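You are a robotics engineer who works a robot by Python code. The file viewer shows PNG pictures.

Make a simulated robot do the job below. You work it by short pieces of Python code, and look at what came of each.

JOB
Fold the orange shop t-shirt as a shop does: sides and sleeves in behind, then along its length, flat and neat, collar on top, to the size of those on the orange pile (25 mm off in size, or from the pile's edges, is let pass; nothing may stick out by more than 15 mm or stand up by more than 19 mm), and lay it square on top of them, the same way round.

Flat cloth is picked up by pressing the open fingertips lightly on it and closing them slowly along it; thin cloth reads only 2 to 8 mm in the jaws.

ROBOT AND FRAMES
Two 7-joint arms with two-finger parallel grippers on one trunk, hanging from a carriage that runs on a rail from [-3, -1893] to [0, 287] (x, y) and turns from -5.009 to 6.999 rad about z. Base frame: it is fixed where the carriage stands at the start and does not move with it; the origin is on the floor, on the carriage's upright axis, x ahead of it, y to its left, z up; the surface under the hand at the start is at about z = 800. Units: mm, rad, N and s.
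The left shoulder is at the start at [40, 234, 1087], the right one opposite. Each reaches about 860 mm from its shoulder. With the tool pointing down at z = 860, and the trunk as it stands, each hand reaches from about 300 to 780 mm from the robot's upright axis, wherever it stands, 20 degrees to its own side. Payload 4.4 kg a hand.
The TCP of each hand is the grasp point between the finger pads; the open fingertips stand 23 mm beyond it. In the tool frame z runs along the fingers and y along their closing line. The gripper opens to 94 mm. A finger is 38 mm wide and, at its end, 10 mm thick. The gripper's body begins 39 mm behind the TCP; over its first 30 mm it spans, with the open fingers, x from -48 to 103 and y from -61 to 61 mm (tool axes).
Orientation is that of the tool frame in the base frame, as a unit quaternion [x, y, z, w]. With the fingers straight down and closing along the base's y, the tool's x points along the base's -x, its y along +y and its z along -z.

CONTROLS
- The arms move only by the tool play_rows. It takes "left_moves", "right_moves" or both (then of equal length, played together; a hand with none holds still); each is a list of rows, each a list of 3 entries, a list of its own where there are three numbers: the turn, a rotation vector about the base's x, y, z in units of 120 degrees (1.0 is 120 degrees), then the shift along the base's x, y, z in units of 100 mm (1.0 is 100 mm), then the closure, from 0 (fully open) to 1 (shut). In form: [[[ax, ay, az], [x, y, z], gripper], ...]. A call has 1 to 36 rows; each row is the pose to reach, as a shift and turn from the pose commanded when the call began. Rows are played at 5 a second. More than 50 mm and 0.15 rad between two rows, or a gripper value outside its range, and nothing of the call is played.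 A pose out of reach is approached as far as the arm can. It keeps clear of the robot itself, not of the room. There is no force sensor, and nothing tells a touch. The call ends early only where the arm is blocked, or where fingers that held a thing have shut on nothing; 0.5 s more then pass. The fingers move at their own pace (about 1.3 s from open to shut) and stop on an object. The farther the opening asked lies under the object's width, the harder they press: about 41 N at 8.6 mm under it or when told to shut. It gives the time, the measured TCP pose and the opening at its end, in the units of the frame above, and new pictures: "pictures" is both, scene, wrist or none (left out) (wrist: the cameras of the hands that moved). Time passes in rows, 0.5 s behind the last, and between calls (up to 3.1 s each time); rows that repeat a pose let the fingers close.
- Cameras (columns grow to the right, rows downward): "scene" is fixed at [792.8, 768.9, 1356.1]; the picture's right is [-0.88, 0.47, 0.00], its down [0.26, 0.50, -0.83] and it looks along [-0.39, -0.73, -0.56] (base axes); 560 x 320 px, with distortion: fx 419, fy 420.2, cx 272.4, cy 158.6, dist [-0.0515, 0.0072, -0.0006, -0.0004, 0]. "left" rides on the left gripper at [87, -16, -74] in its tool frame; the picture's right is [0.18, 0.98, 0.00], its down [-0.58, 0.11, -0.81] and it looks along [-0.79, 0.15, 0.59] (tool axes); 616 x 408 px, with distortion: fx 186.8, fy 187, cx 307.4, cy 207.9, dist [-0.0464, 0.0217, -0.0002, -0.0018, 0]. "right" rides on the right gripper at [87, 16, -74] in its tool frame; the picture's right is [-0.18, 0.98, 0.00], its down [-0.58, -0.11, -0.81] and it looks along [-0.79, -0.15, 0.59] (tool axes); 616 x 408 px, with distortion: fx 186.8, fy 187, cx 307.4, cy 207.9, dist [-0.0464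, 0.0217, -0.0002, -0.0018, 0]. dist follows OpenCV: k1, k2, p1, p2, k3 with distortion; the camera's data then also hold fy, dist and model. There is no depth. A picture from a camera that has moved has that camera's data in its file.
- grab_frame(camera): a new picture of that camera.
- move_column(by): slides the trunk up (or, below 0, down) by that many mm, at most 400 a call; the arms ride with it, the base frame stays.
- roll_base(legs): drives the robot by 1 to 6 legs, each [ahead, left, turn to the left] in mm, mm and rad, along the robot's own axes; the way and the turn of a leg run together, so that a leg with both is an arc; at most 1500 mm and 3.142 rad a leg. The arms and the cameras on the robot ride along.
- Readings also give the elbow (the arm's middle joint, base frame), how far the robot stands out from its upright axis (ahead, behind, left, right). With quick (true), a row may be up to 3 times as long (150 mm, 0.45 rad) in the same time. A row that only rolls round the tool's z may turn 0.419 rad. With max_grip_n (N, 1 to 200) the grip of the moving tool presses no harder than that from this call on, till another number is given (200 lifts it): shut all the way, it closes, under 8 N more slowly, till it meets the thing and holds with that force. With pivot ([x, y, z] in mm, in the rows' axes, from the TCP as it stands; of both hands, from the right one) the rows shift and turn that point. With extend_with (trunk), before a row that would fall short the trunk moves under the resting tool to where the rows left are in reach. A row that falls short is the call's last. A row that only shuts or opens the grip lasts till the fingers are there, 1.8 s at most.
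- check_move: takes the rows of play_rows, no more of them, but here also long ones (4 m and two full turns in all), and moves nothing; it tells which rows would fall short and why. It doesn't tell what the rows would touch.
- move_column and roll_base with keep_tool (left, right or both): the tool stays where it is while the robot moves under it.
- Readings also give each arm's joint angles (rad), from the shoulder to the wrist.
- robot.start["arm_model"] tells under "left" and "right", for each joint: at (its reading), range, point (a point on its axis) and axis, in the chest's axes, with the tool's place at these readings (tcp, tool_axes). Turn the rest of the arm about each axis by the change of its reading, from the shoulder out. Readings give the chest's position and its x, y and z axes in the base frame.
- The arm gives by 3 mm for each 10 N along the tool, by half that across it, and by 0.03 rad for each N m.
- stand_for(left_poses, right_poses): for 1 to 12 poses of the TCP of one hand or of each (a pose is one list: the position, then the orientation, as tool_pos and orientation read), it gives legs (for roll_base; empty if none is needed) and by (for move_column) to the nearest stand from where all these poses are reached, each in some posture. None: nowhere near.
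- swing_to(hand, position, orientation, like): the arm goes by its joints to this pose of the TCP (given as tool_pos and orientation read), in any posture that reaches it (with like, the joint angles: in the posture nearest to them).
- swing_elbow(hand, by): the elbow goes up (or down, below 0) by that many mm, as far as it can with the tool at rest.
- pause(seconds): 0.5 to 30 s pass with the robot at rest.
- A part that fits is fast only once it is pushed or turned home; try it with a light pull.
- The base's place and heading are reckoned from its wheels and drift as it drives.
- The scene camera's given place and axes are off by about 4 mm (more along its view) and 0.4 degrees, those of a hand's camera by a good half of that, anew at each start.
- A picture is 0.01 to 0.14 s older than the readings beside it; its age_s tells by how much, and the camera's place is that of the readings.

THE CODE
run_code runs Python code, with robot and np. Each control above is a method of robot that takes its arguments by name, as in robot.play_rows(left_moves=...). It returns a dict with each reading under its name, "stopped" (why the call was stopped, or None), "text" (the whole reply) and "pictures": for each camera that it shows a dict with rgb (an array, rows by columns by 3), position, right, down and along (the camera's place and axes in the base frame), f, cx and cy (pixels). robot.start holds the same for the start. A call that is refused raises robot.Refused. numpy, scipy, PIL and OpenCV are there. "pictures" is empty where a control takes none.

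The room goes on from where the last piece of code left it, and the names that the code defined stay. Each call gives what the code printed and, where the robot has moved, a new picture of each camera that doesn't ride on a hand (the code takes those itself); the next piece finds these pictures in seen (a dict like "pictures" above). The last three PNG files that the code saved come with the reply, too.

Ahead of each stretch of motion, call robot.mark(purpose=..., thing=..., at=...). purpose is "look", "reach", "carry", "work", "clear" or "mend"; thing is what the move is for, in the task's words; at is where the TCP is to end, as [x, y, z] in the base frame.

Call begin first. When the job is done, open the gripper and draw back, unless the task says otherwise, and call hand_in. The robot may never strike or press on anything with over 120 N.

Request:
begin()

```text
The code runs in /workdir/runs/start0.
time: 0.0
left_tool_pos: [401.3, 409.8, 1049.1]
left_orientation: [0.0, 1.0, 0.0, 0.0]
left_opening: 94.1
left_joint angles: [-0.274, 2.032, 0.354, 2.046, 1.99, -1.415, 0.586]
left_elbow: [116.0, 565.0, 1249.0]
right_tool_pos: [620.3, -33.9, 1142.4]
right_orientation: [0.001, 1.0, 0.0, 0.001]
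right_opening: 94.1
right_joint angles: [2.021, 0.119, -1.775, 0.951, -1.124, 1.714, -2.321]
right_elbow: [381.0, -249.0, 1244.0]
trunk travel left (down, up): [-384.0, 386.0]
robot x, y, heading: [-1.4, 1.3, -0.002]
stands out: [680.0, 90.0, 650.0, 330.0]
chest position: [-0.0, -0.0, 1086.7]
chest axes: [[1.0, 0.0, 0.0], [0.0, 1.0, 0.0], [0.0, 0.0, 1.0]]
at 0 s; pictures: scene
```

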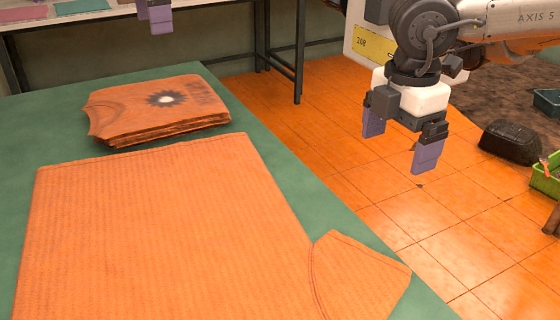

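```python
import cv2
from PIL import Image
print(robot.start.keys())
print(robot.start['text'])
print(robot.start['arm_model'])
P={}
for c in ['scene','left','right']:
    r=robot.grab_frame(camera=c)
    p=r['pictures'][c]
    P[c]=p
    print(c,{k:v for k,v in p.items() if k!='rgb'})
    Image.fromarray(p['rgb']).resize((p['rgb'].shape[1]*2,p['rgb'].shape[0]*2),Image.LANCZOS).save(f'{c}0.png')
```

```text
dict_keys(['stopped', 'text', 'time', 'left_tool_pos', 'left_orientation', 'left_opening', 'left_joint angles', 'left_elbow', 'right_tool_pos', 'right_orientation', 'right_opening', 'right_joint angles', 'right_elbow', 'trunk travel left (down, up)', 'robot x, y, heading', 'stands out', 'chest position', 'chest axes', 'pictures', 'arm_model'])
time: 0.0
left_tool_pos: [401.3, 409.8, 1049.1]
left_orientation: [0.0, 1.0, 0.0, 0.0]
left_opening: 94.1
left_joint angles: [-0.274, 2.032, 0.354, 2.046, 1.99, -1.415, 0.586]
left_elbow: [116.0, 565.0, 1249.0]
right_tool_pos: [620.3, -33.9, 1142.4]
right_orientation: [0.001, 1.0, 0.0, 0.001]
right_opening: 94.1
right_joint angles: [2.021, 0.119, -1.775, 0.951, -1.124, 1.714, -2.321]
right_elbow: [381.0, -249.0, 1244.0]
trunk travel left (down, up): [-384.0, 386.0]
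robot x, y, heading: [-1.4, 1.3, -0.002]
stands out: [680.0, 90.0, 650.0, 330.0]
chest position: [-0.0, -0.0, 1086.7]
chest axes: [[1.0, 0.0, 0.0], [0.0, 1.0, 0.0], [0.0, 0.0, 1.0]]
{'left': {'at': [-0.27332, 2.03191, 0.355, 2.045, 1.9895, -1.41616, 0.58678], 'range': [[-1.15192, 2.96706], [-0.40143, 2.56563], [-2.56563, 2.56563], [0.03491, 2.51327], [-2.86234, 2.86234], [-2.00713, 2.00713], [-3.00197, 3.00197]], 'point': [[40.0, 161.4, 0.0], [40.0, 234.4, 0.0], [53.5, 335.0, 48.2], [115.8, 564.9, 161.9], [219.0, 530.7, 158.5], [401.2, 409.7, 124.4], [401.2, 409.8, 69.4]], 'axis': [[0.0, -1.0, 0.0], [0.9629, 0.0, -0.2699], [-0.1201, -0.8956, -0.4284], [0.1081, 0.4172, -0.9024], [-0.8232, 0.5465, 0.1541], [-0.5532, -0.833, -0.0008], [-0.0004, -0.0007, 1.0]], 'slides': [False, False, False, False, False, False, False], 'tcp': [401.3, 409.8, -37.6], 'tool_axes': [[-1.0, -0.0006, -0.0004], [-0.0006, 1.0, 0.0007], [0.0004, 0.0007, -1.0]]}, 'right': {'at': [2.02109, 0.11938, -1.77535, 0.95173, -1.12312, 1.71322, -2.32181], 'range': [[-1.15192, 2.96706], [-0.40143, 2.56563], [-2.56563, 2.56563], [0.03491, 2.51327], [-2.86234, 2.86234], [-2.00713, 2.00713], [-3.00197, 3.00197]], 'point': [[40.0, -161.4, 0.0], [40.0, -234.3, 0.0], [140.4, -247.7, 48.6], [380.8, -248.5, 157.7], [470.5, -193.9, 186.0], [620.2, -34.0, 217.7], [620.2, -33.9, 162.7]], 'axis': [[0.0, -1.0, 0.0], [0.4352, 0.0, -0.9003], [0.8939, -0.1191, 0.4322], [-0.4044, 0.2018, 0.8921], [0.6762, 0.7227, 0.1431], [-0.7302, 0.6832, -0.0003], [0.001, 0.0006, -1.0]], 'slides': [False, False, False, False, False, False, False], 'tcp': [620.3, -33.9, 55.7], 'tool_axes': [[-1.0, 0.0012, -0.001], [0.0012, 1.0, 0.0006], [0.001, 0.0006, -1.0]]}}
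scene {'position': array([ 792.8,  768.9, 1356.1]), 'right': array([-0.8849,  0.4657,  0.    ]), 'down': array([ 0.2612,  0.4962, -0.828 ]), 'along': array([-0.3856, -0.7327, -0.5608]), 'f': 419.0, 'cx': 272.4, 'cy': 158.6, 'fy': 420.2, 'dist': array([-0.0515,  0.0072, -0.0006, -0.0004,  0.    ]), 'model': 'radial', 'age_s': 0.046}
left {'position': array([ 313.6,  393.5, 1123.4]), 'right': array([-1.842e-01,  9.829e-01, -1.000e-04]), 'down': array([0.581 , 0.1089, 0.8065]), 'along': array([ 0.7927,  0.1484, -0.5912]), 'f': 186.8, 'cx': 307.4, 'cy': 207.9, 'fy': 187.0, 'dist': array([-0.0464,  0.0217, -0.0002, -0.0018,  0.    ]), 'model': 'radial', 'age_s': 0.022}
right {'position': array([ 533.4,  -16.9, 1216.8]), 'right': array([ 1.860e-01,  9.826e-01, -2.000e-04]), 'down': array([ 0.5806, -0.1098,  0.8068]), 'along': array([ 0.7927, -0.1501, -0.5908]), 'f': 186.8, 'cx': 307.4, 'cy': 207.9, 'fy': 187.0, 'dist': array([-0.0464,  0.0217, -0.0002, -0.0018,  0.    ]), 'model': 'radial', 'age_s': 0.039}
at 0 s; pictures: scene0.png, left0.png, right0.png
```

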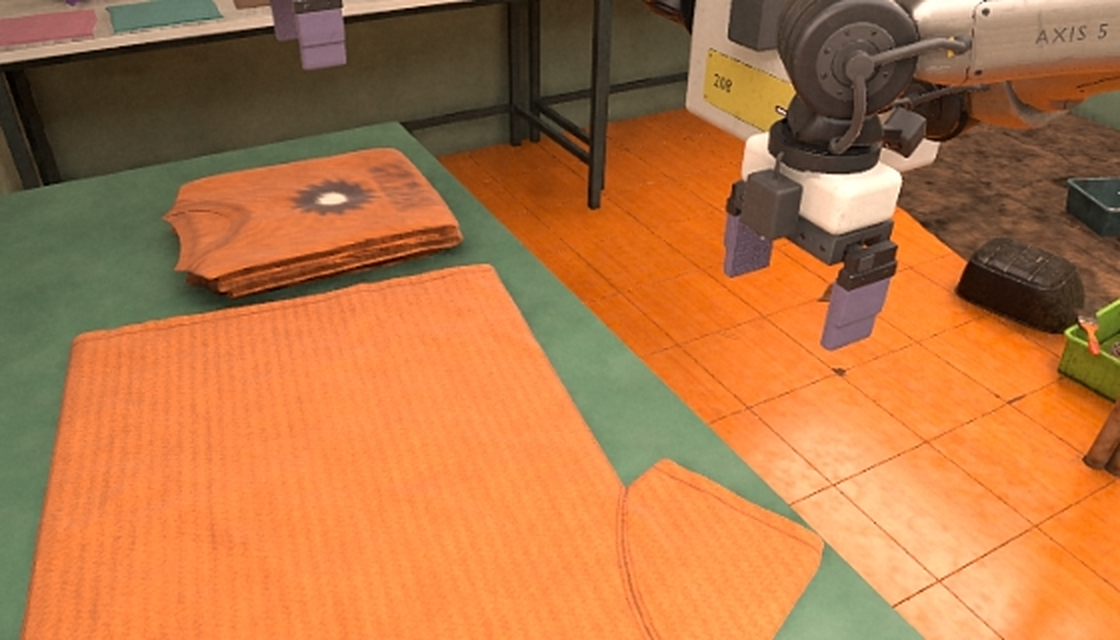

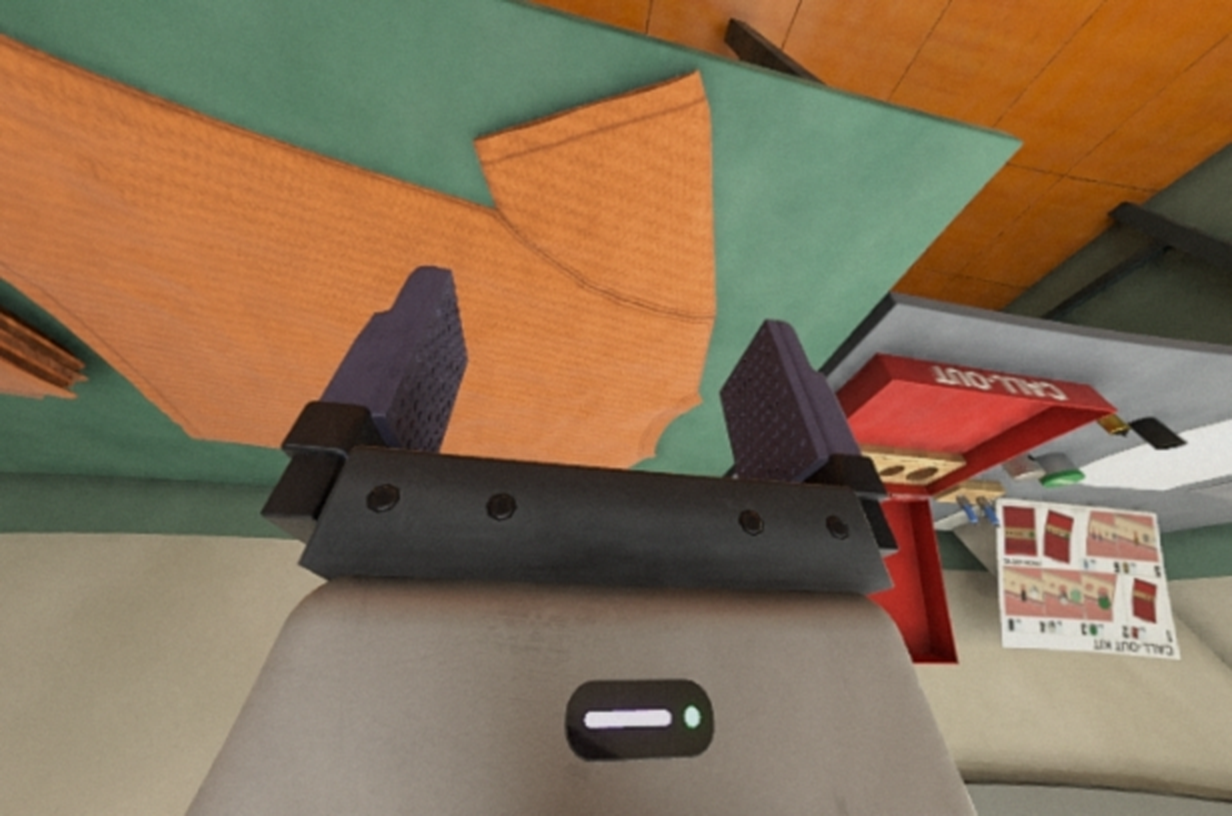

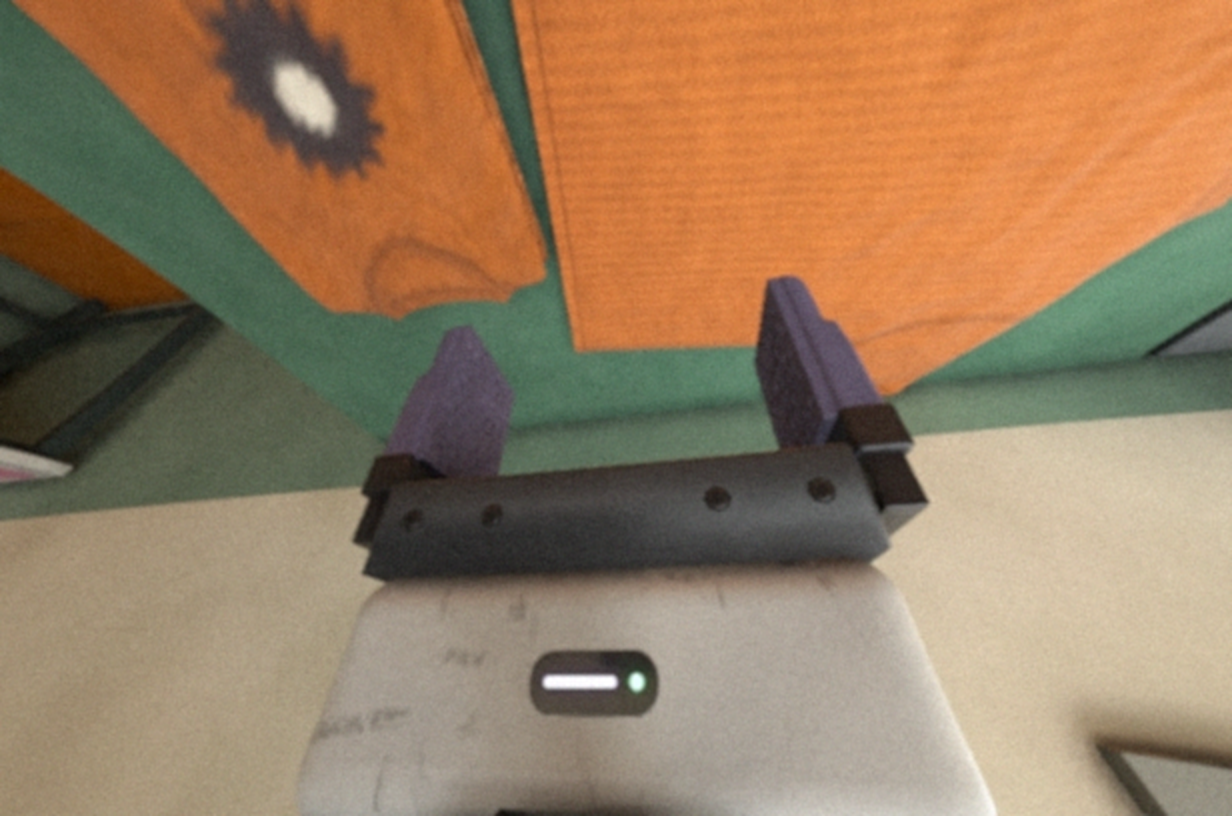

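```python
def Kd(p):
    return np.array([[p['f'],0,p['cx']],[0,p.get('fy',p['f']),p['cy']],[0,0,1.]]), np.array(p.get('dist',np.zeros(5)),float)
def Rm(p): return np.array([p['right'],p['down'],p['along']],float)
def proj(p,X):
    X=np.asarray(X,float).reshape(-1,3)
    c=(X-p['position'])@Rm(p).T
    K,d=Kd(p)
    z=c[:,2]; zz=np.where(z>1e-3,z,1e-3)
    x=c[:,0]/zz;y=c[:,1]/zz
    r2=x*x+y*y
    k=1+d[0]*r2+d[1]*r2*r2+d[4]*r2**3
    xd=x*k+2*d[2]*x*y+d[3]*(r2+2*x*x); yd=y*k+d[2]*(r2+2*y*y)+2*d[3]*x*y
    uv=np.stack([K[0,0]*xd+K[0,2],K[1,1]*yd+K[1,2]],1)
    uv[(z<1e-3)|(r2>6)]=-1000
    return uv
def ray(p,u,v):
    K,d=Kd(p)
    n=cv2.undistortPointsIter(np.array([[[u,v]]],float),K,d,None,None,(3,100,1e-9))[0,0]
    r=Rm(p).T@np.array([n[0],n[1],1.]); return r/np.linalg.norm(r)
def bp(p,u,v,z=800):
    r=ray(p,u,v); t=(z-p['position'][2])/r[2]; return p['position']+t*r
def tri(obs):
    A=np.zeros((3,3));b=np.zeros(3)
    for p,u,v in obs:
        r=ray(p,u,v);M=np.eye(3)-np.outer(r,r);A+=M;b+=M@p['position']
    X=np.linalg.solve(A,b)
    return X,[np.round(proj(p,X)[0]-[u,v],1) for p,u,v in obs]
def ortho(p,z=800,xr=(200,1100),yr=(-550,750),s=1.0,grid=True,fn=None):
    # picture: up = +x, left = +y
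    xs=np.arange(xr[1],xr[0],-1/s); ys=np.arange(yr[1],yr[0],-1/s)
    Y,X=np.meshgrid(ys,xs)
    uv=proj(p,np.stack([X.ravel(),Y.ravel(),np.full(X.size,z)],1)).astype(np.float32)
    im=cv2.remap(p['rgb'],uv[:,0].reshape(X.shape),uv[:,1].reshape(X.shape),cv2.INTER_CUBIC)
    if grid:
        im=im.copy(); ov=im.copy()
        st=100 if s<1.5 else 50
        for x in range(int(np.ceil(xr[0]/st))*st,int(xr[1]),st):
            r=int(round((xr[1]-x)*s)); cv2.line(ov,(0,r),(im.shape[1],r),(255,255,255),1)
        for y in range(int(np.ceil(yr[0]/st))*st,int(yr[1]),st):
            c=int(round((yr[1]-y)*s)); cv2.line(ov,(c,0),(c,im.shape[0]),(255,255,255),1)
        im=cv2.addWeighted(im,0.7,ov,0.3,0)
        for x in range(int(np.ceil(xr[0]/st))*st,int(xr[1]),st):
            r=int(round((xr[1]-x)*s)); cv2.putText(im,str(x),(2,r-2),0,0.4,(255,255,0),1)
        for y in range(int(np.ceil(yr[0]/st))*st,int(yr[1]),st):
            c=int(round((yr[1]-y)*s)); cv2.putText(im,str(y),(c+2,12),0,0.4,(255,255,0),1)
    if fn: Image.fromarray(im).save(fn)
    return im
for c in P: ortho(P[c],fn=f'o_{c}.png',xr=(200,1200))
```

```text
at 0 s; pictures: o_scene.png, o_left.png, o_right.png
```

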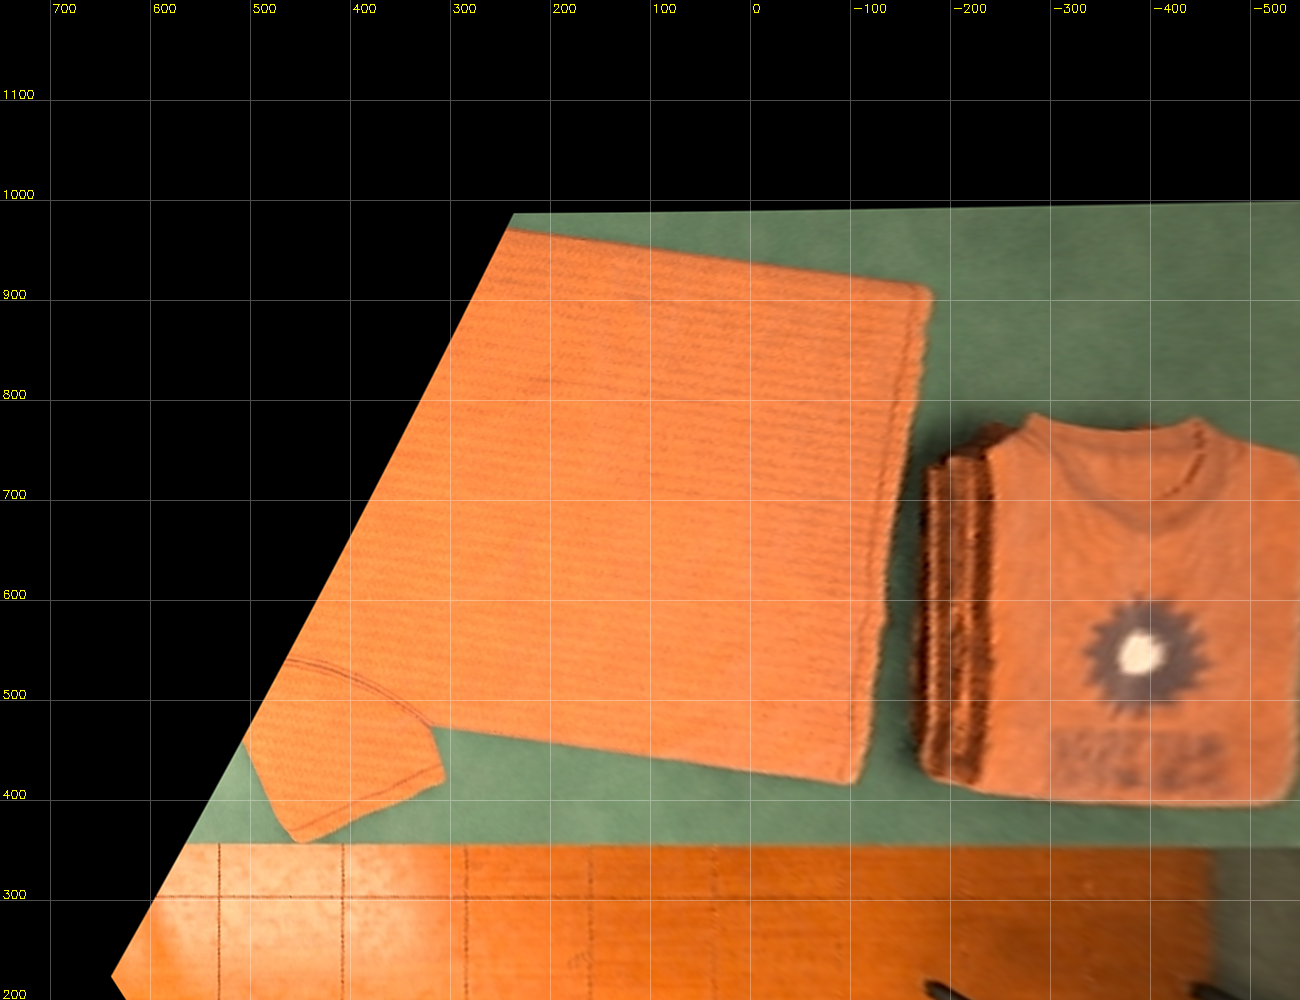

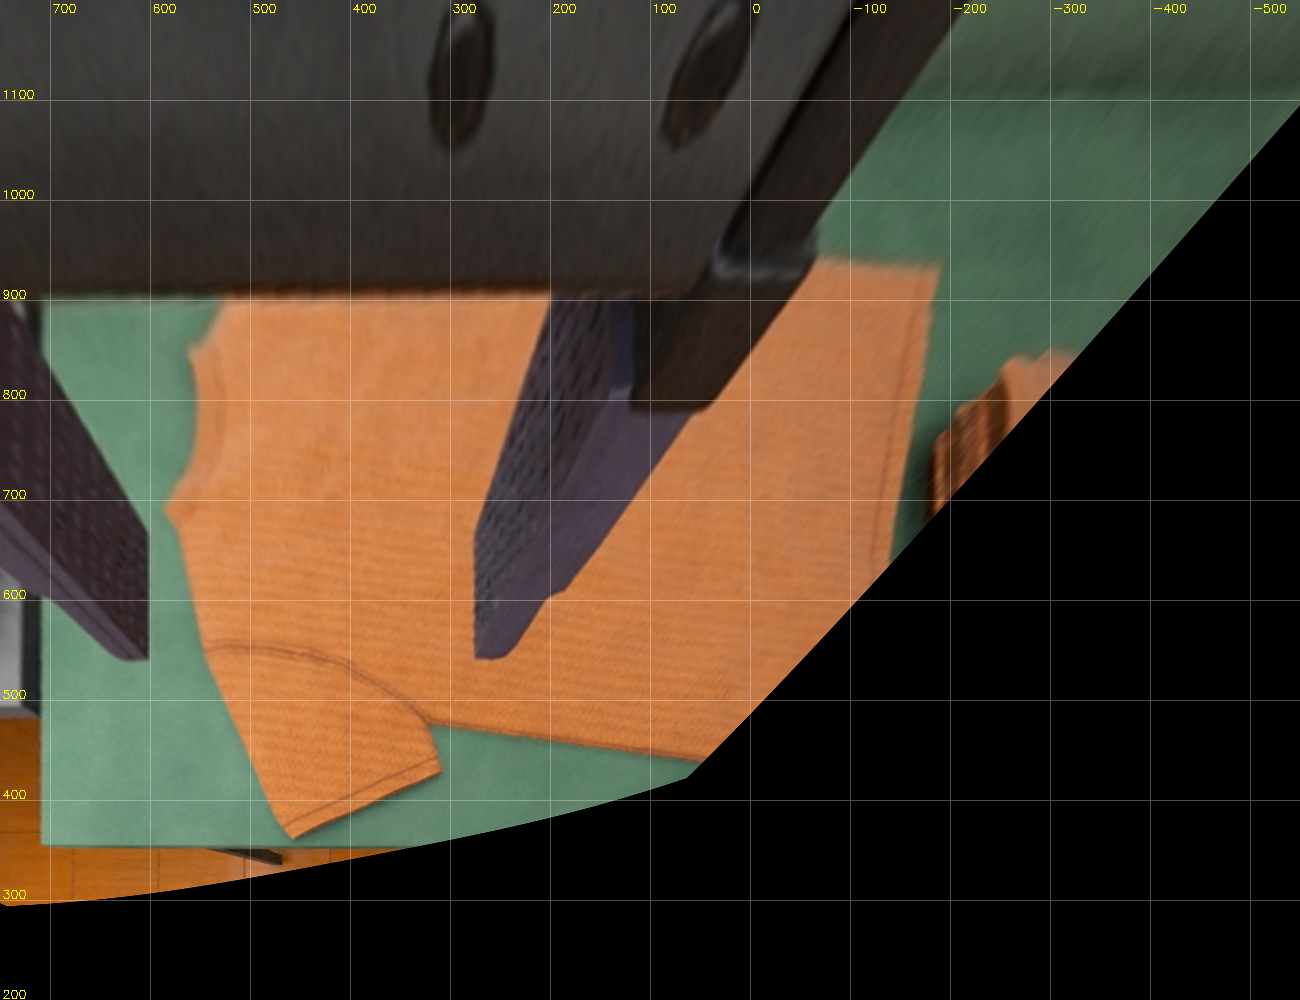

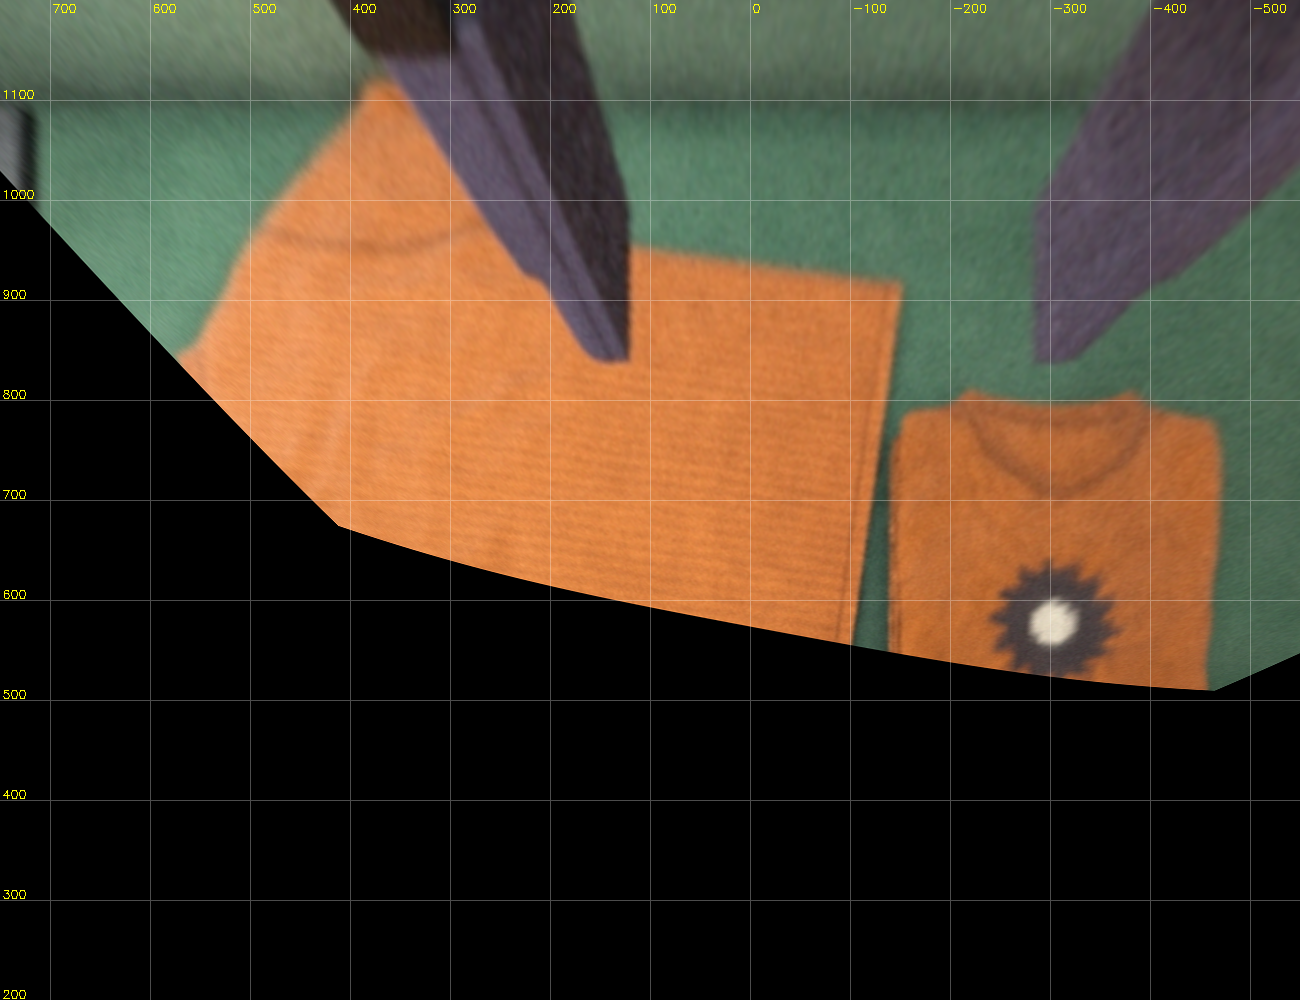

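```python
def h(U,V): return ((U+.5)/2-.5,(V+.5)/2-.5)
S,L,R=P['scene'],P['left'],P['right']
pts={
'farhem':[(S,*h(75,334)),(L,*h(192,437)),(R,*h(576,351))],
'slv_low':[(S,*h(667,459)),(L,*h(475,140))],
'slv_top':[(S,*h(824,541)),(L,*h(698,70))],
'pit':[(S,*h(625,487)),(L,*h(496,208))],
'sun':[(S,*h(333,198)),(R,*h(305,98))],
'collarL':[(S,*h(175,269)),(R,*h(507,301)),(L,*h(75,397))],
'collarR':[(S,*h(162,217)),(R,*h(397,319))],
}
for k,o in pts.items(): 
    X,e=tri(o); print(k,X.round(1),e)
def crop(p,u0,v0,u1,v1,s,fn):
    im=Image.fromarray(p['rgb'][v0:v1,u0:u1]).resize(((u1-u0)*s,(v1-v0)*s),Image.BICUBIC); im.save(fn)
crop(S,60,50,270,170,6,'c1.png')
crop(R,80,0,300,190,5,'c2.png')
crop(L,0,120,130,240,8,'c3.png')
```

```text
farhem [ 903.1 -151.8  816.2] [array([2.8, 0.2]), array([3.4, 1. ]), array([-2. ,  0.8])]
slv_low [424.8 313.  808. ] [array([-0.4, -0.3]), array([ 0.6, -0.3])]
slv_top [360.6 456.8 804. ] [array([0.2, 0.1]), array([-0.2,  0.1])]
pit [475.  322.  801.8] [array([0.3, 0.3]), array([-0.4,  0.2])]
sun [ 570.9 -260.8  861.5] [array([0.4, 0.1]), array([0.2, 0.8])]
collarL [ 787.  -198.   837.1] [array([0.7, 2.9]), array([0.5, 0.5]), array([-5.5,  1.2])]
collarR [ 782.  -345.1  844.6] [array([1. , 0.7]), array([-0.2,  1.2])]
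at 0 s; pictures: c1.png, c2.png, c3.png
```

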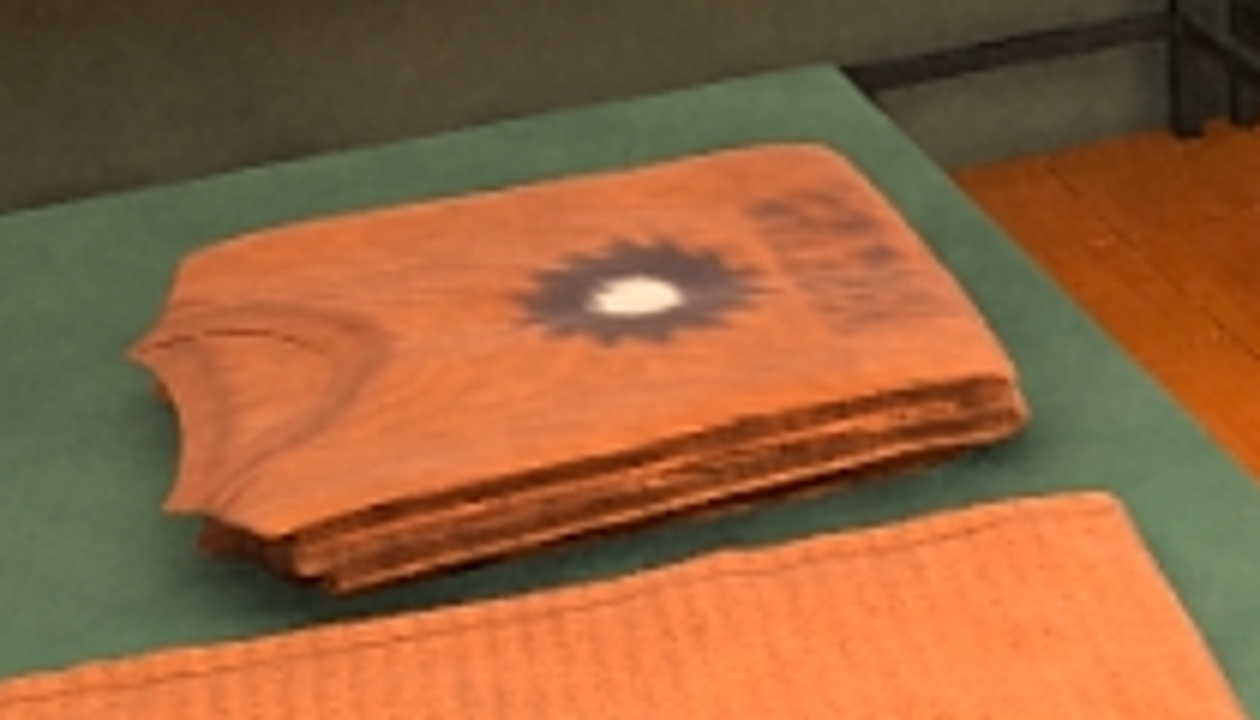

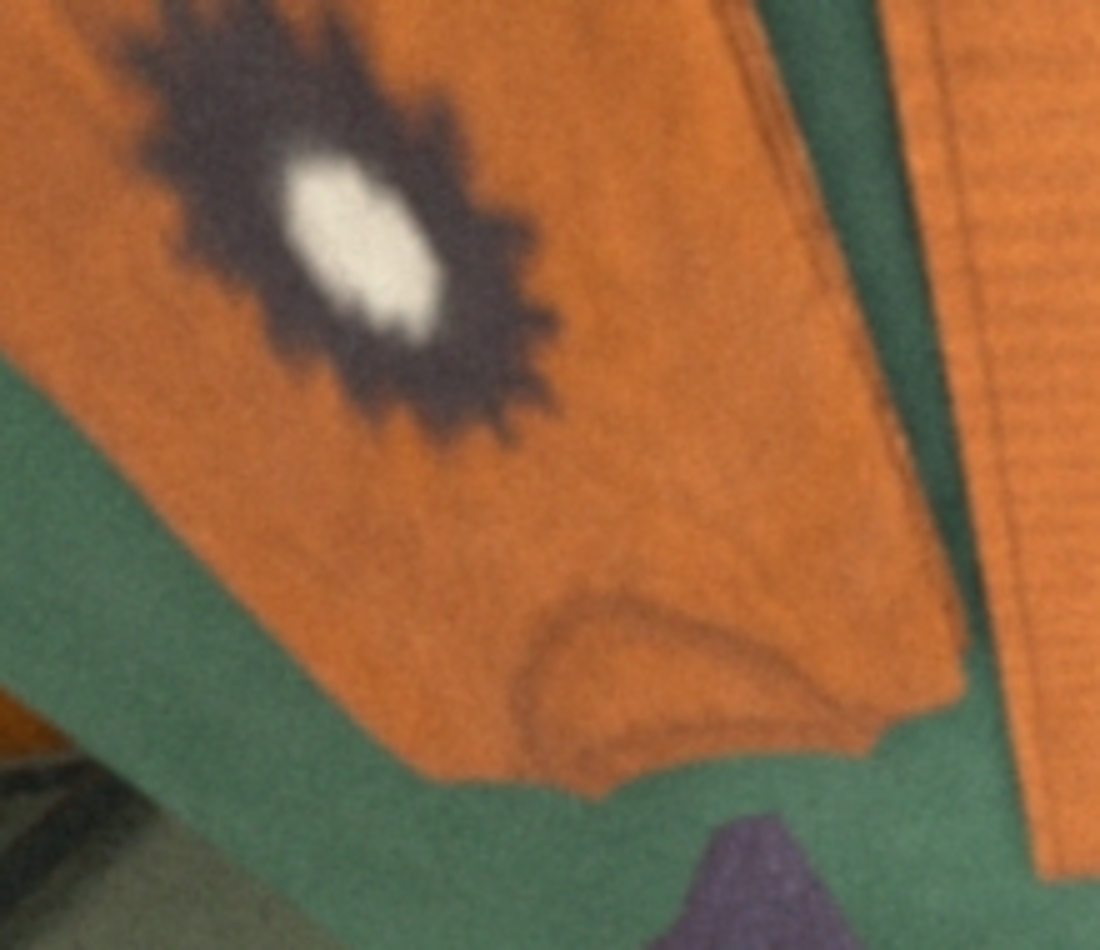

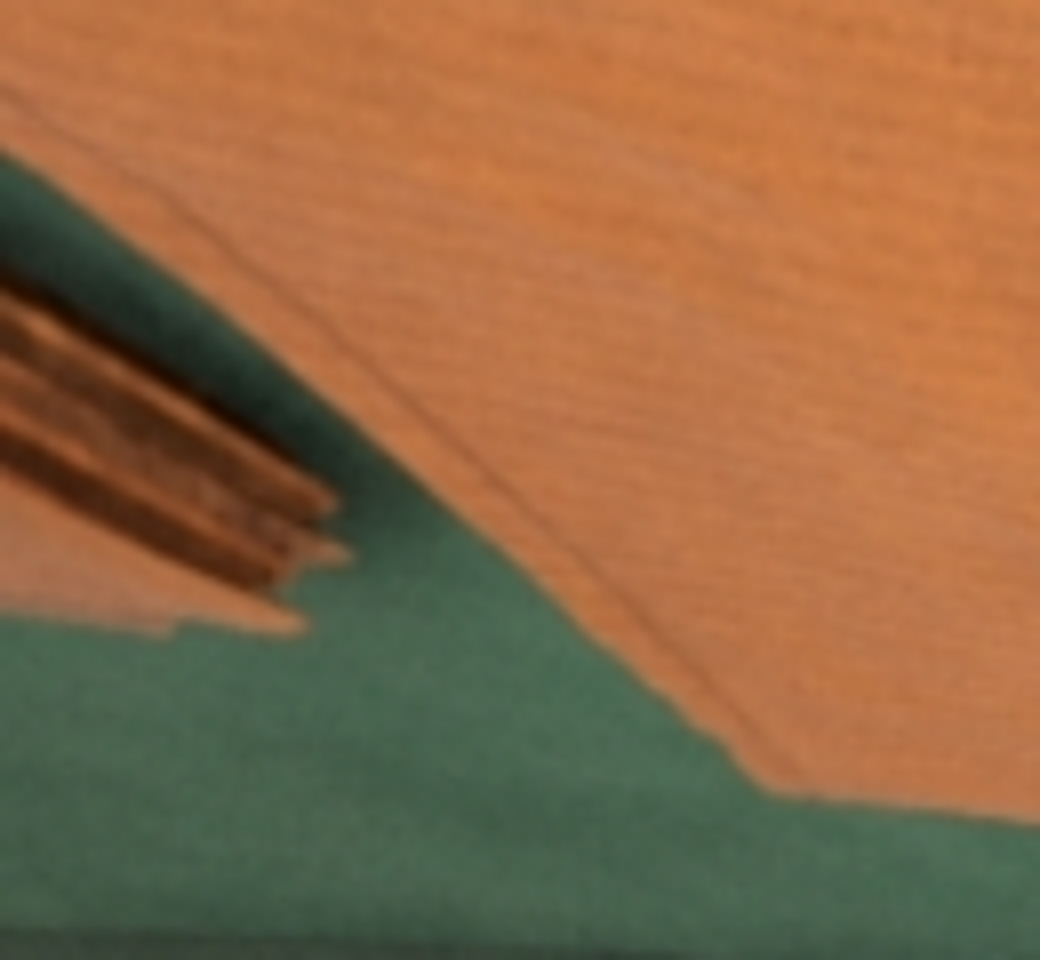

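```python
def hc(U,V,u0,v0,s): return (u0+(U+.5)/s-.5, v0+(V+.5)/s-.5)
cs=lambda U,V:(S,*hc(U,V,60,50,6)); cr=lambda U,V:(R,*hc(U,V,80,0,5)); cl=lambda U,V:(L,*hc(U,V,0,120,8))
pts={
'sun':[cs(637,296),cr(362,243)],
'collarL':[cs(163,512),cr(866,752),cl(170,636)],
'collarR':[cs(126,354),cr(597,799)],
'shL':[cs(278,539),cr(962,697),cl(308,630)],
'shR':[cs(184,256),cr(428,778)],
'neck':[cs(393,345),cr(597,592)],
'farhem':[(S,*h(75,334)),cl(768,793),cr(1040,880)],
}
for k,o in pts.items(): 
    X,e=tri(o); print(k,X.round(1),e)
a=ortho(S,z=855,xr=(380,860),yr=(-480,-60),s=2);b=ortho(R,z=855,xr=(380,860),yr=(-480,-60),s=2)
Image.fromarray(np.hstack([a,b])).save('pile.png')
```

```text
sun [ 571.2 -261.9  860.4] [array([0.7, 0.2]), array([0.4, 1.6])]
collarL [ 784.1 -202.6  840.7] [array([ 1.8, -0.2]), array([-1.6,  1. ]), array([5.1, 0.6])]
collarR [ 782.7 -343.4  844.6] [array([1. , 0.7]), array([-0.2,  1.1])]
shL [ 750.6 -139.   855.1] [array([-0.1, -1.1]), array([-1.1, -1.1]), array([4. , 0.5])]
shR [ 746.3 -402.9  859.1] [array([1. , 0.8]), array([-0.2,  1.3])]
neck [ 678.9 -261.6  861.8] [array([0.7, 0.3]), array([-0.,  1.])]
farhem [ 903.4 -151.9  817. ] [array([ 2.5, -0.1]), array([3.4, 0.8]), array([-1.9,  0.7])]
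at 0 s; pictures: pile.png
```

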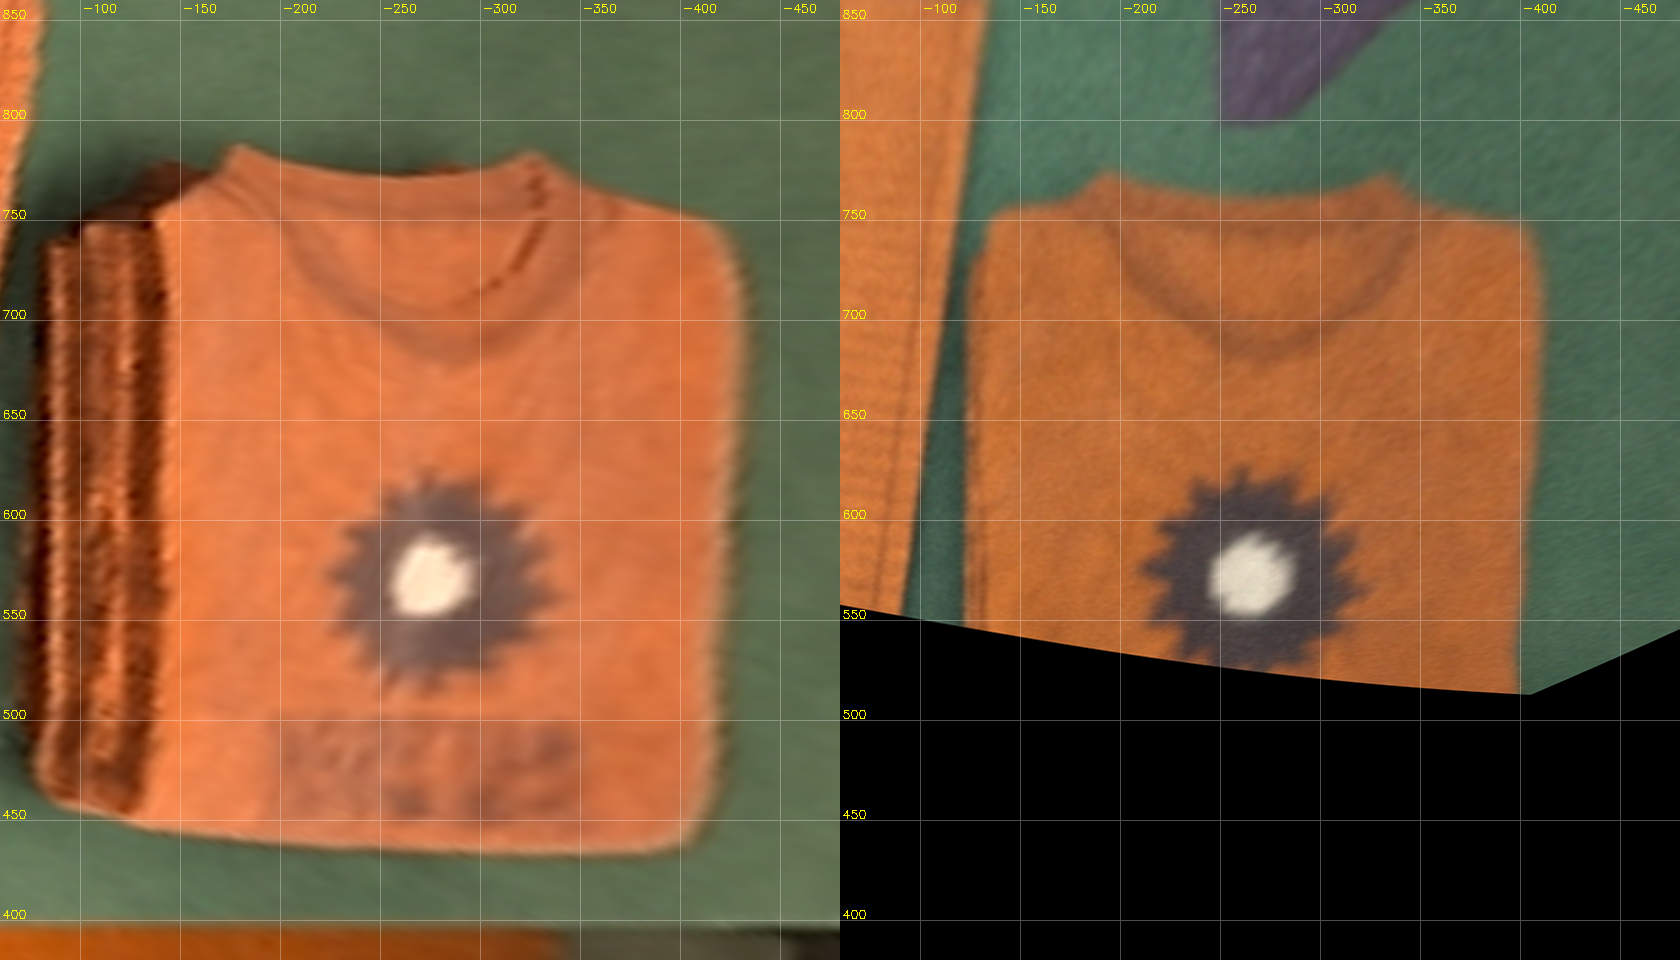

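```python
import time
from scipy.spatial.transform import Rotation as Rot, Slerp
from scipy.optimize import least_squares
AM=robot.start['arm_model']
def fk(hand,q,pts=False):
    m=AM[hand]; Rr=np.eye(3); t=np.zeros(3); out=[]
    for i in range(7):
        a=np.array(m['axis'][i]);a/=np.linalg.norm(a); p=np.array(m['point'][i])
        out.append(Rr@p+t)
        Ri=Rot.from_rotvec(a*(q[i]-m['at'][i])).as_matrix()
        t=t+Rr@(p-Ri@p); Rr=Rr@Ri
    T=np.array(m['tool_axes']).T
    if pts: return Rr@np.array(m['tcp'])+t, Rr@T, np.array(out)
    return Rr@np.array(m['tcp'])+t, Rr@T
for hnd in ['left','right']:
    p,Rt,J=fk(hnd,AM[hnd]['at'],True)
    print(hnd,np.linalg.norm(J[3]-J[1]),np.linalg.norm(J[5]-J[3]),np.linalg.norm(p-J[5]))
    best=max((np.linalg.norm(fk(hnd,[0,0,0,e,0,0,0],True)[2][5]-J[1]),e) for e in np.linspace(0.035,1,50)); print(best)
a=ortho(S,z=805,xr=(330,1000),yr=(-200,520),s=1.4)
Image.fromarray(a).save('a.png')
Image.fromarray(ortho(L,z=805,xr=(330,1000),yr=(-200,720),s=1.4)).save('b.png')
Image.fromarray(ortho(R,z=805,xr=(500,1170),yr=(-200,720),s=1.4)).save('c.png')
```

```text
left 375.74925149626046 327.02668086870216 162.00006172838332
(np.float64(702.7720125612586), np.float64(0.17285714285714285))
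right 375.78660167706886 326.99022921182217 162.00006172838332
(np.float64(702.7759467852528), np.float64(0.17285714285714285))
at 0 s; pictures: a.png, b.png, c.png
```

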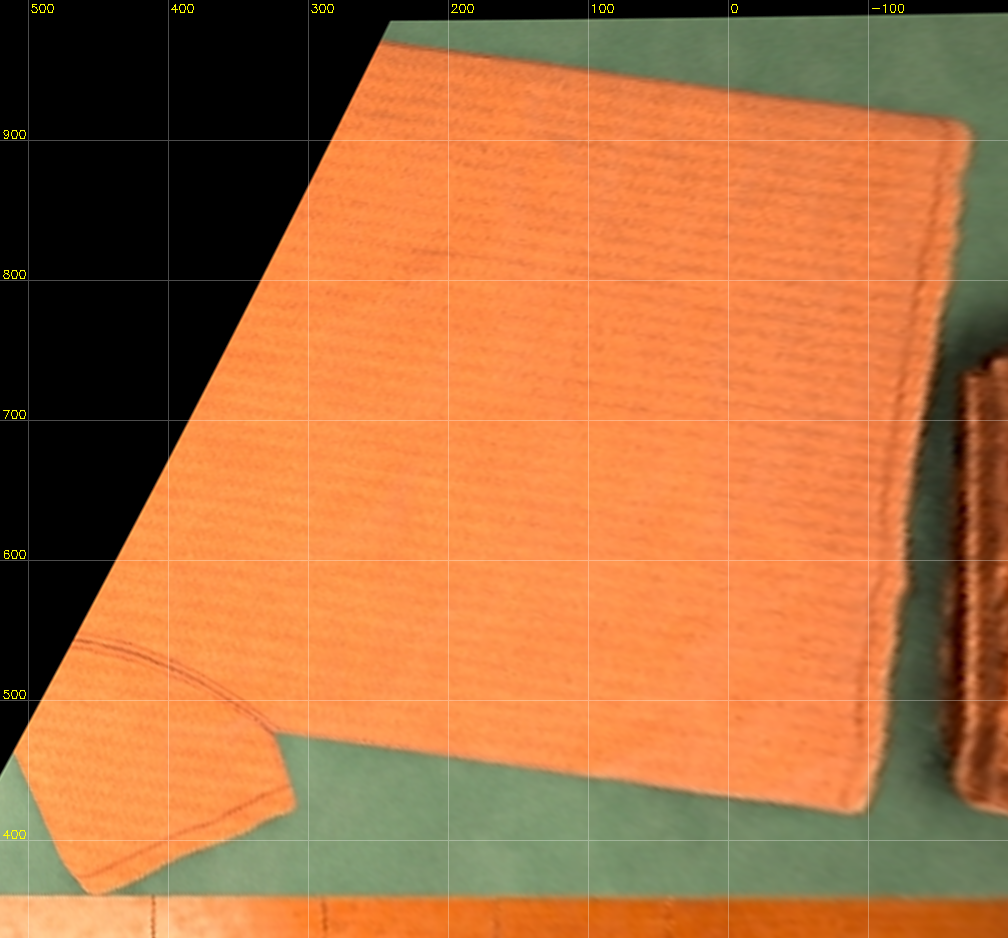

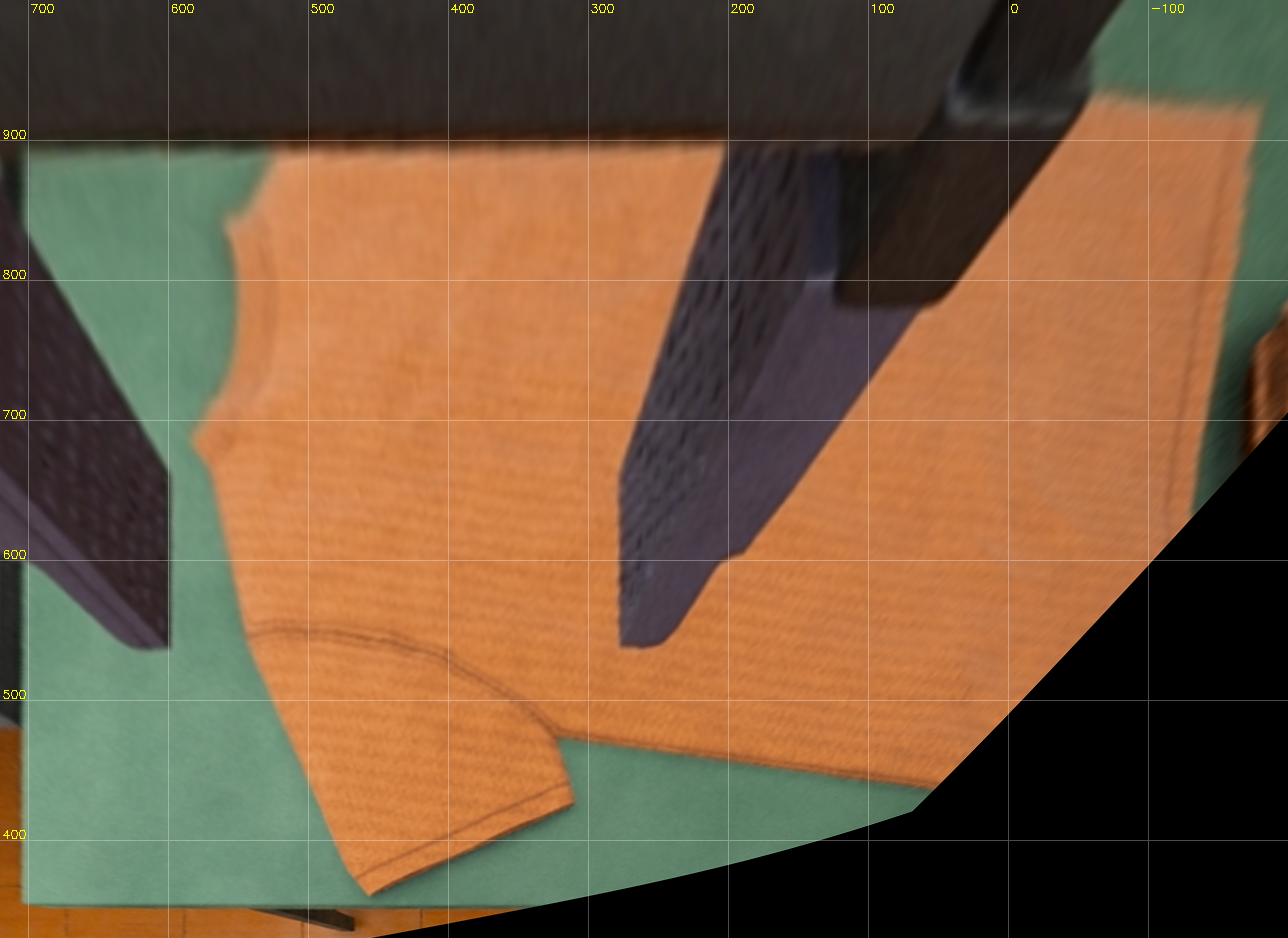

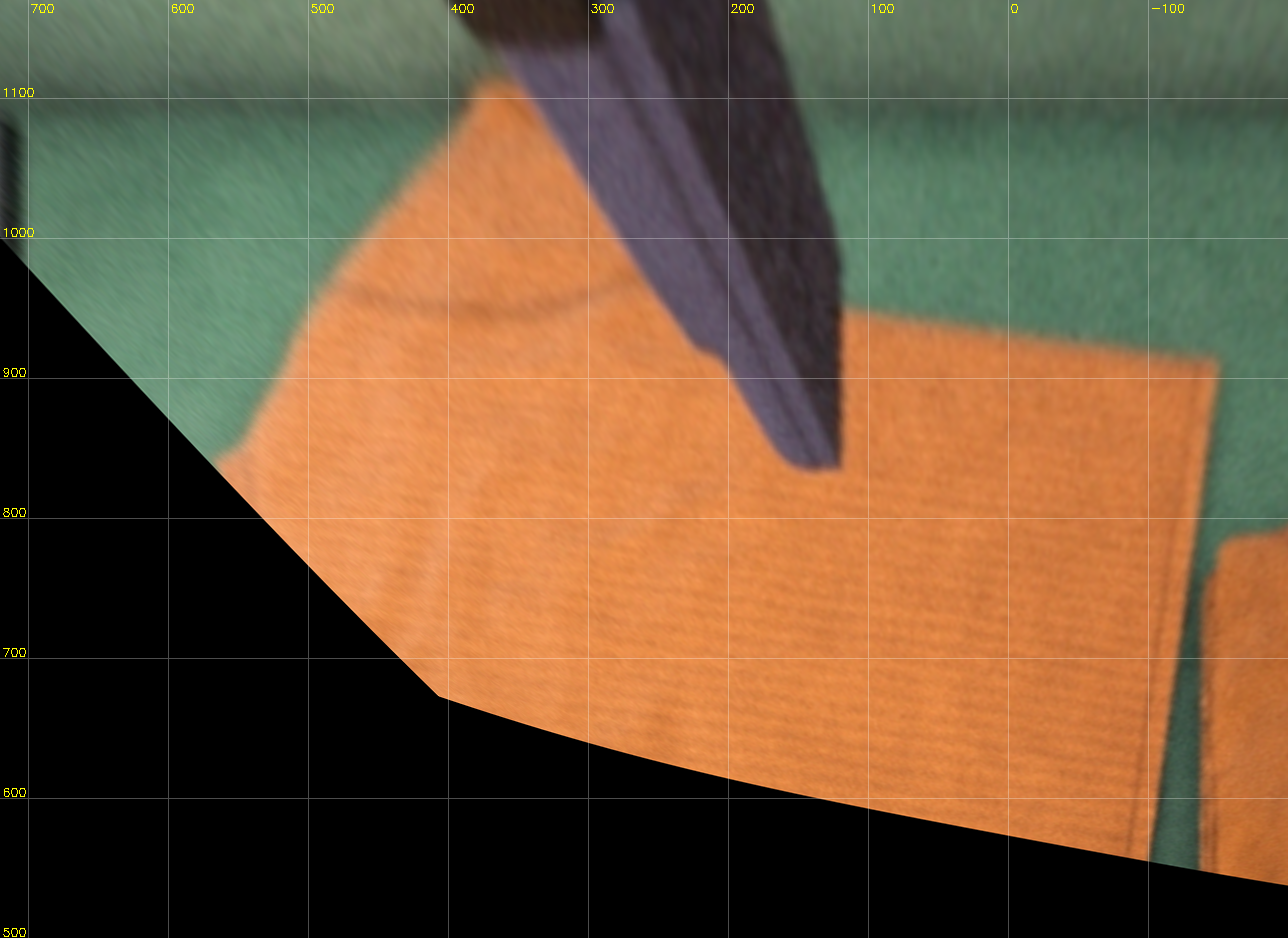

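```python
R0=Rot.from_quat([0,1,0,0])
def ori(yaw=0,tilt=0,tdir=0):
    # yaw (deg) about z from the default; then lean so that the fingers point toward azimuth tdir (deg) by tilt (deg)
    ax=np.array([np.sin(np.radians(tdir)),-np.cos(np.radians(tdir)),0])
    return Rot.from_rotvec(ax*np.radians(tilt))*Rot.from_euler('z',yaw,degrees=True)*R0
print(ori(0,30,0).apply([0,0,1]), ori(-90).apply([1,0,0]))
def G(op): return float(np.clip(1-op/94.,0,1))
st=robot.start
CMD={h_:[np.array(st[h_+'_tool_pos'],float),Rot.from_quat(st[h_+'_orientation']),0.0] for h_ in ['left','right']}
LAST=st
def rows_of(hand,poses):
    p0,r0,_=CMD[hand]
    return [[((r*r0.inv()).as_rotvec()/np.radians(120)).tolist(),((np.array(p)-p0)/100).tolist(),float(g)] for p,r,g in poses]
def status(r):
    print('t',r['time'],'stopped',r['stopped'],'base',r.get('robot x, y, heading'),'chest',r.get('chest position'))
    for h_ in ['left','right']:
        p=np.array(r[h_+'_tool_pos']); e=(Rot.from_quat(r[h_+'_orientation'])*CMD[h_][1].inv()).as_rotvec()
        print(' ',h_,p,'err',(p-CMD[h_][0]).round(1),np.degrees(e).round(1),'open',r[h_+'_opening'],'q',r[h_+'_joint angles'],'elb',r[h_+'_elbow'])
def play(left=None,right=None,pictures=None,**kw):
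    global LAST
    n=len(left if left is not None else right)
    if left is not None and right is not None: assert len(left)==len(right),(len(left),len(right))
    for i in range(0,n,36):
        a={}
        if left is not None: a['left_moves']=rows_of('left',left[i:i+36])
        if right is not None: a['right_moves']=rows_of('right',right[i:i+36])
        if pictures and i+36>=n: a['pictures']=pictures
        t0=time.time(); r=robot.play_rows(**a,**kw); LAST=r
        for h_,ps in (('left',left),('right',right)):
            if ps is not None:
                p,q,g=ps[i:i+36][-1]; CMD[h_]=[np.array(p,float),q,g]
        if r['stopped']:
            print('STOPPED',r['text']); break
    print('wall',round(time.time()-t0,1)); status(r); return r
def check(left=None,right=None):
    a={}
    if left is not None: a['left_moves']=rows_of('left',left)
    if right is not None: a['right_moves']=rows_of('right',right)
    r=robot.check_move(**a); print(r['text']); return r
def seg(a,b,n,ease=True):
    out=[]
    rv=(b[1]*a[1].inv()).as_rotvec()
    for i in range(1,n+1):
        s=i/n
        if ease: s=0.5*s+0.5*(3*s*s-2*s**3)
        out.append((np.array(a[0])*(1-s)+np.array(b[0])*s,Rot.from_rotvec(rv*s)*a[1],a[2]*(1-s)+b[2]*s))
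    return out
def V(*a): return np.array(a,float)
# shirt frame now
O0=V(666,-119); TH0=-7.6
def sh0(v,u):
    c,s=np.cos(np.radians(TH0)),np.sin(np.radians(TH0)); return O0+V(c*v-s*u,s*v+c*u)
for k,(v,u) in dict(hem=(-247,0),pit=(-247,412),tip=(-378,532),low=(-296,397)).items(): print(k,sh0(v,u).round())
for ly in (-90,90):
    Lw=[(V(400,452,900),ori(ly-7.6),.5),(V(400,452,827),ori(ly-7.6),.5),(V(190,460,850),ori(ly),1),(V(370,460,1010),ori(ly),1),(V(550,460,845),ori(ly,30,180),1)]
    Rw=[(V(455,-60,900),ori(-97.6),.5),(V(455,-60,827),ori(-97.6),.5),(V(310,-30,835),ori(-90),1),(V(370,-30,890),ori(-90),1),(V(430,-30,845),ori(-90,30,180),1)]
    check(Lw,Rw)
```

```text
[ 0.5        0.        -0.8660254] [-2.22044605e-16  1.00000000e+00  0.00000000e+00]
hem [421. -86.]
pit [476. 322.]
tip [362. 458.]
low [425. 314.]
left hand would fall short: row 5 (row 5: joint 1, 2 at its end (1 is at the shoulder); short by 19.0 mm and 0.035 rad; another posture of the arm reaches the last pose; with extend_with the robot looks for a place from which the rows are in reach)
left hand would fall short: row 5 (row 5: joint 1, 2 at its end (1 is at the shoulder); short by 19.0 mm and 0.035 rad; another posture of the arm reaches the last pose; with extend_with the robot looks for a place from which the rows are in reach)
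at 0 s; pictures: scene
```

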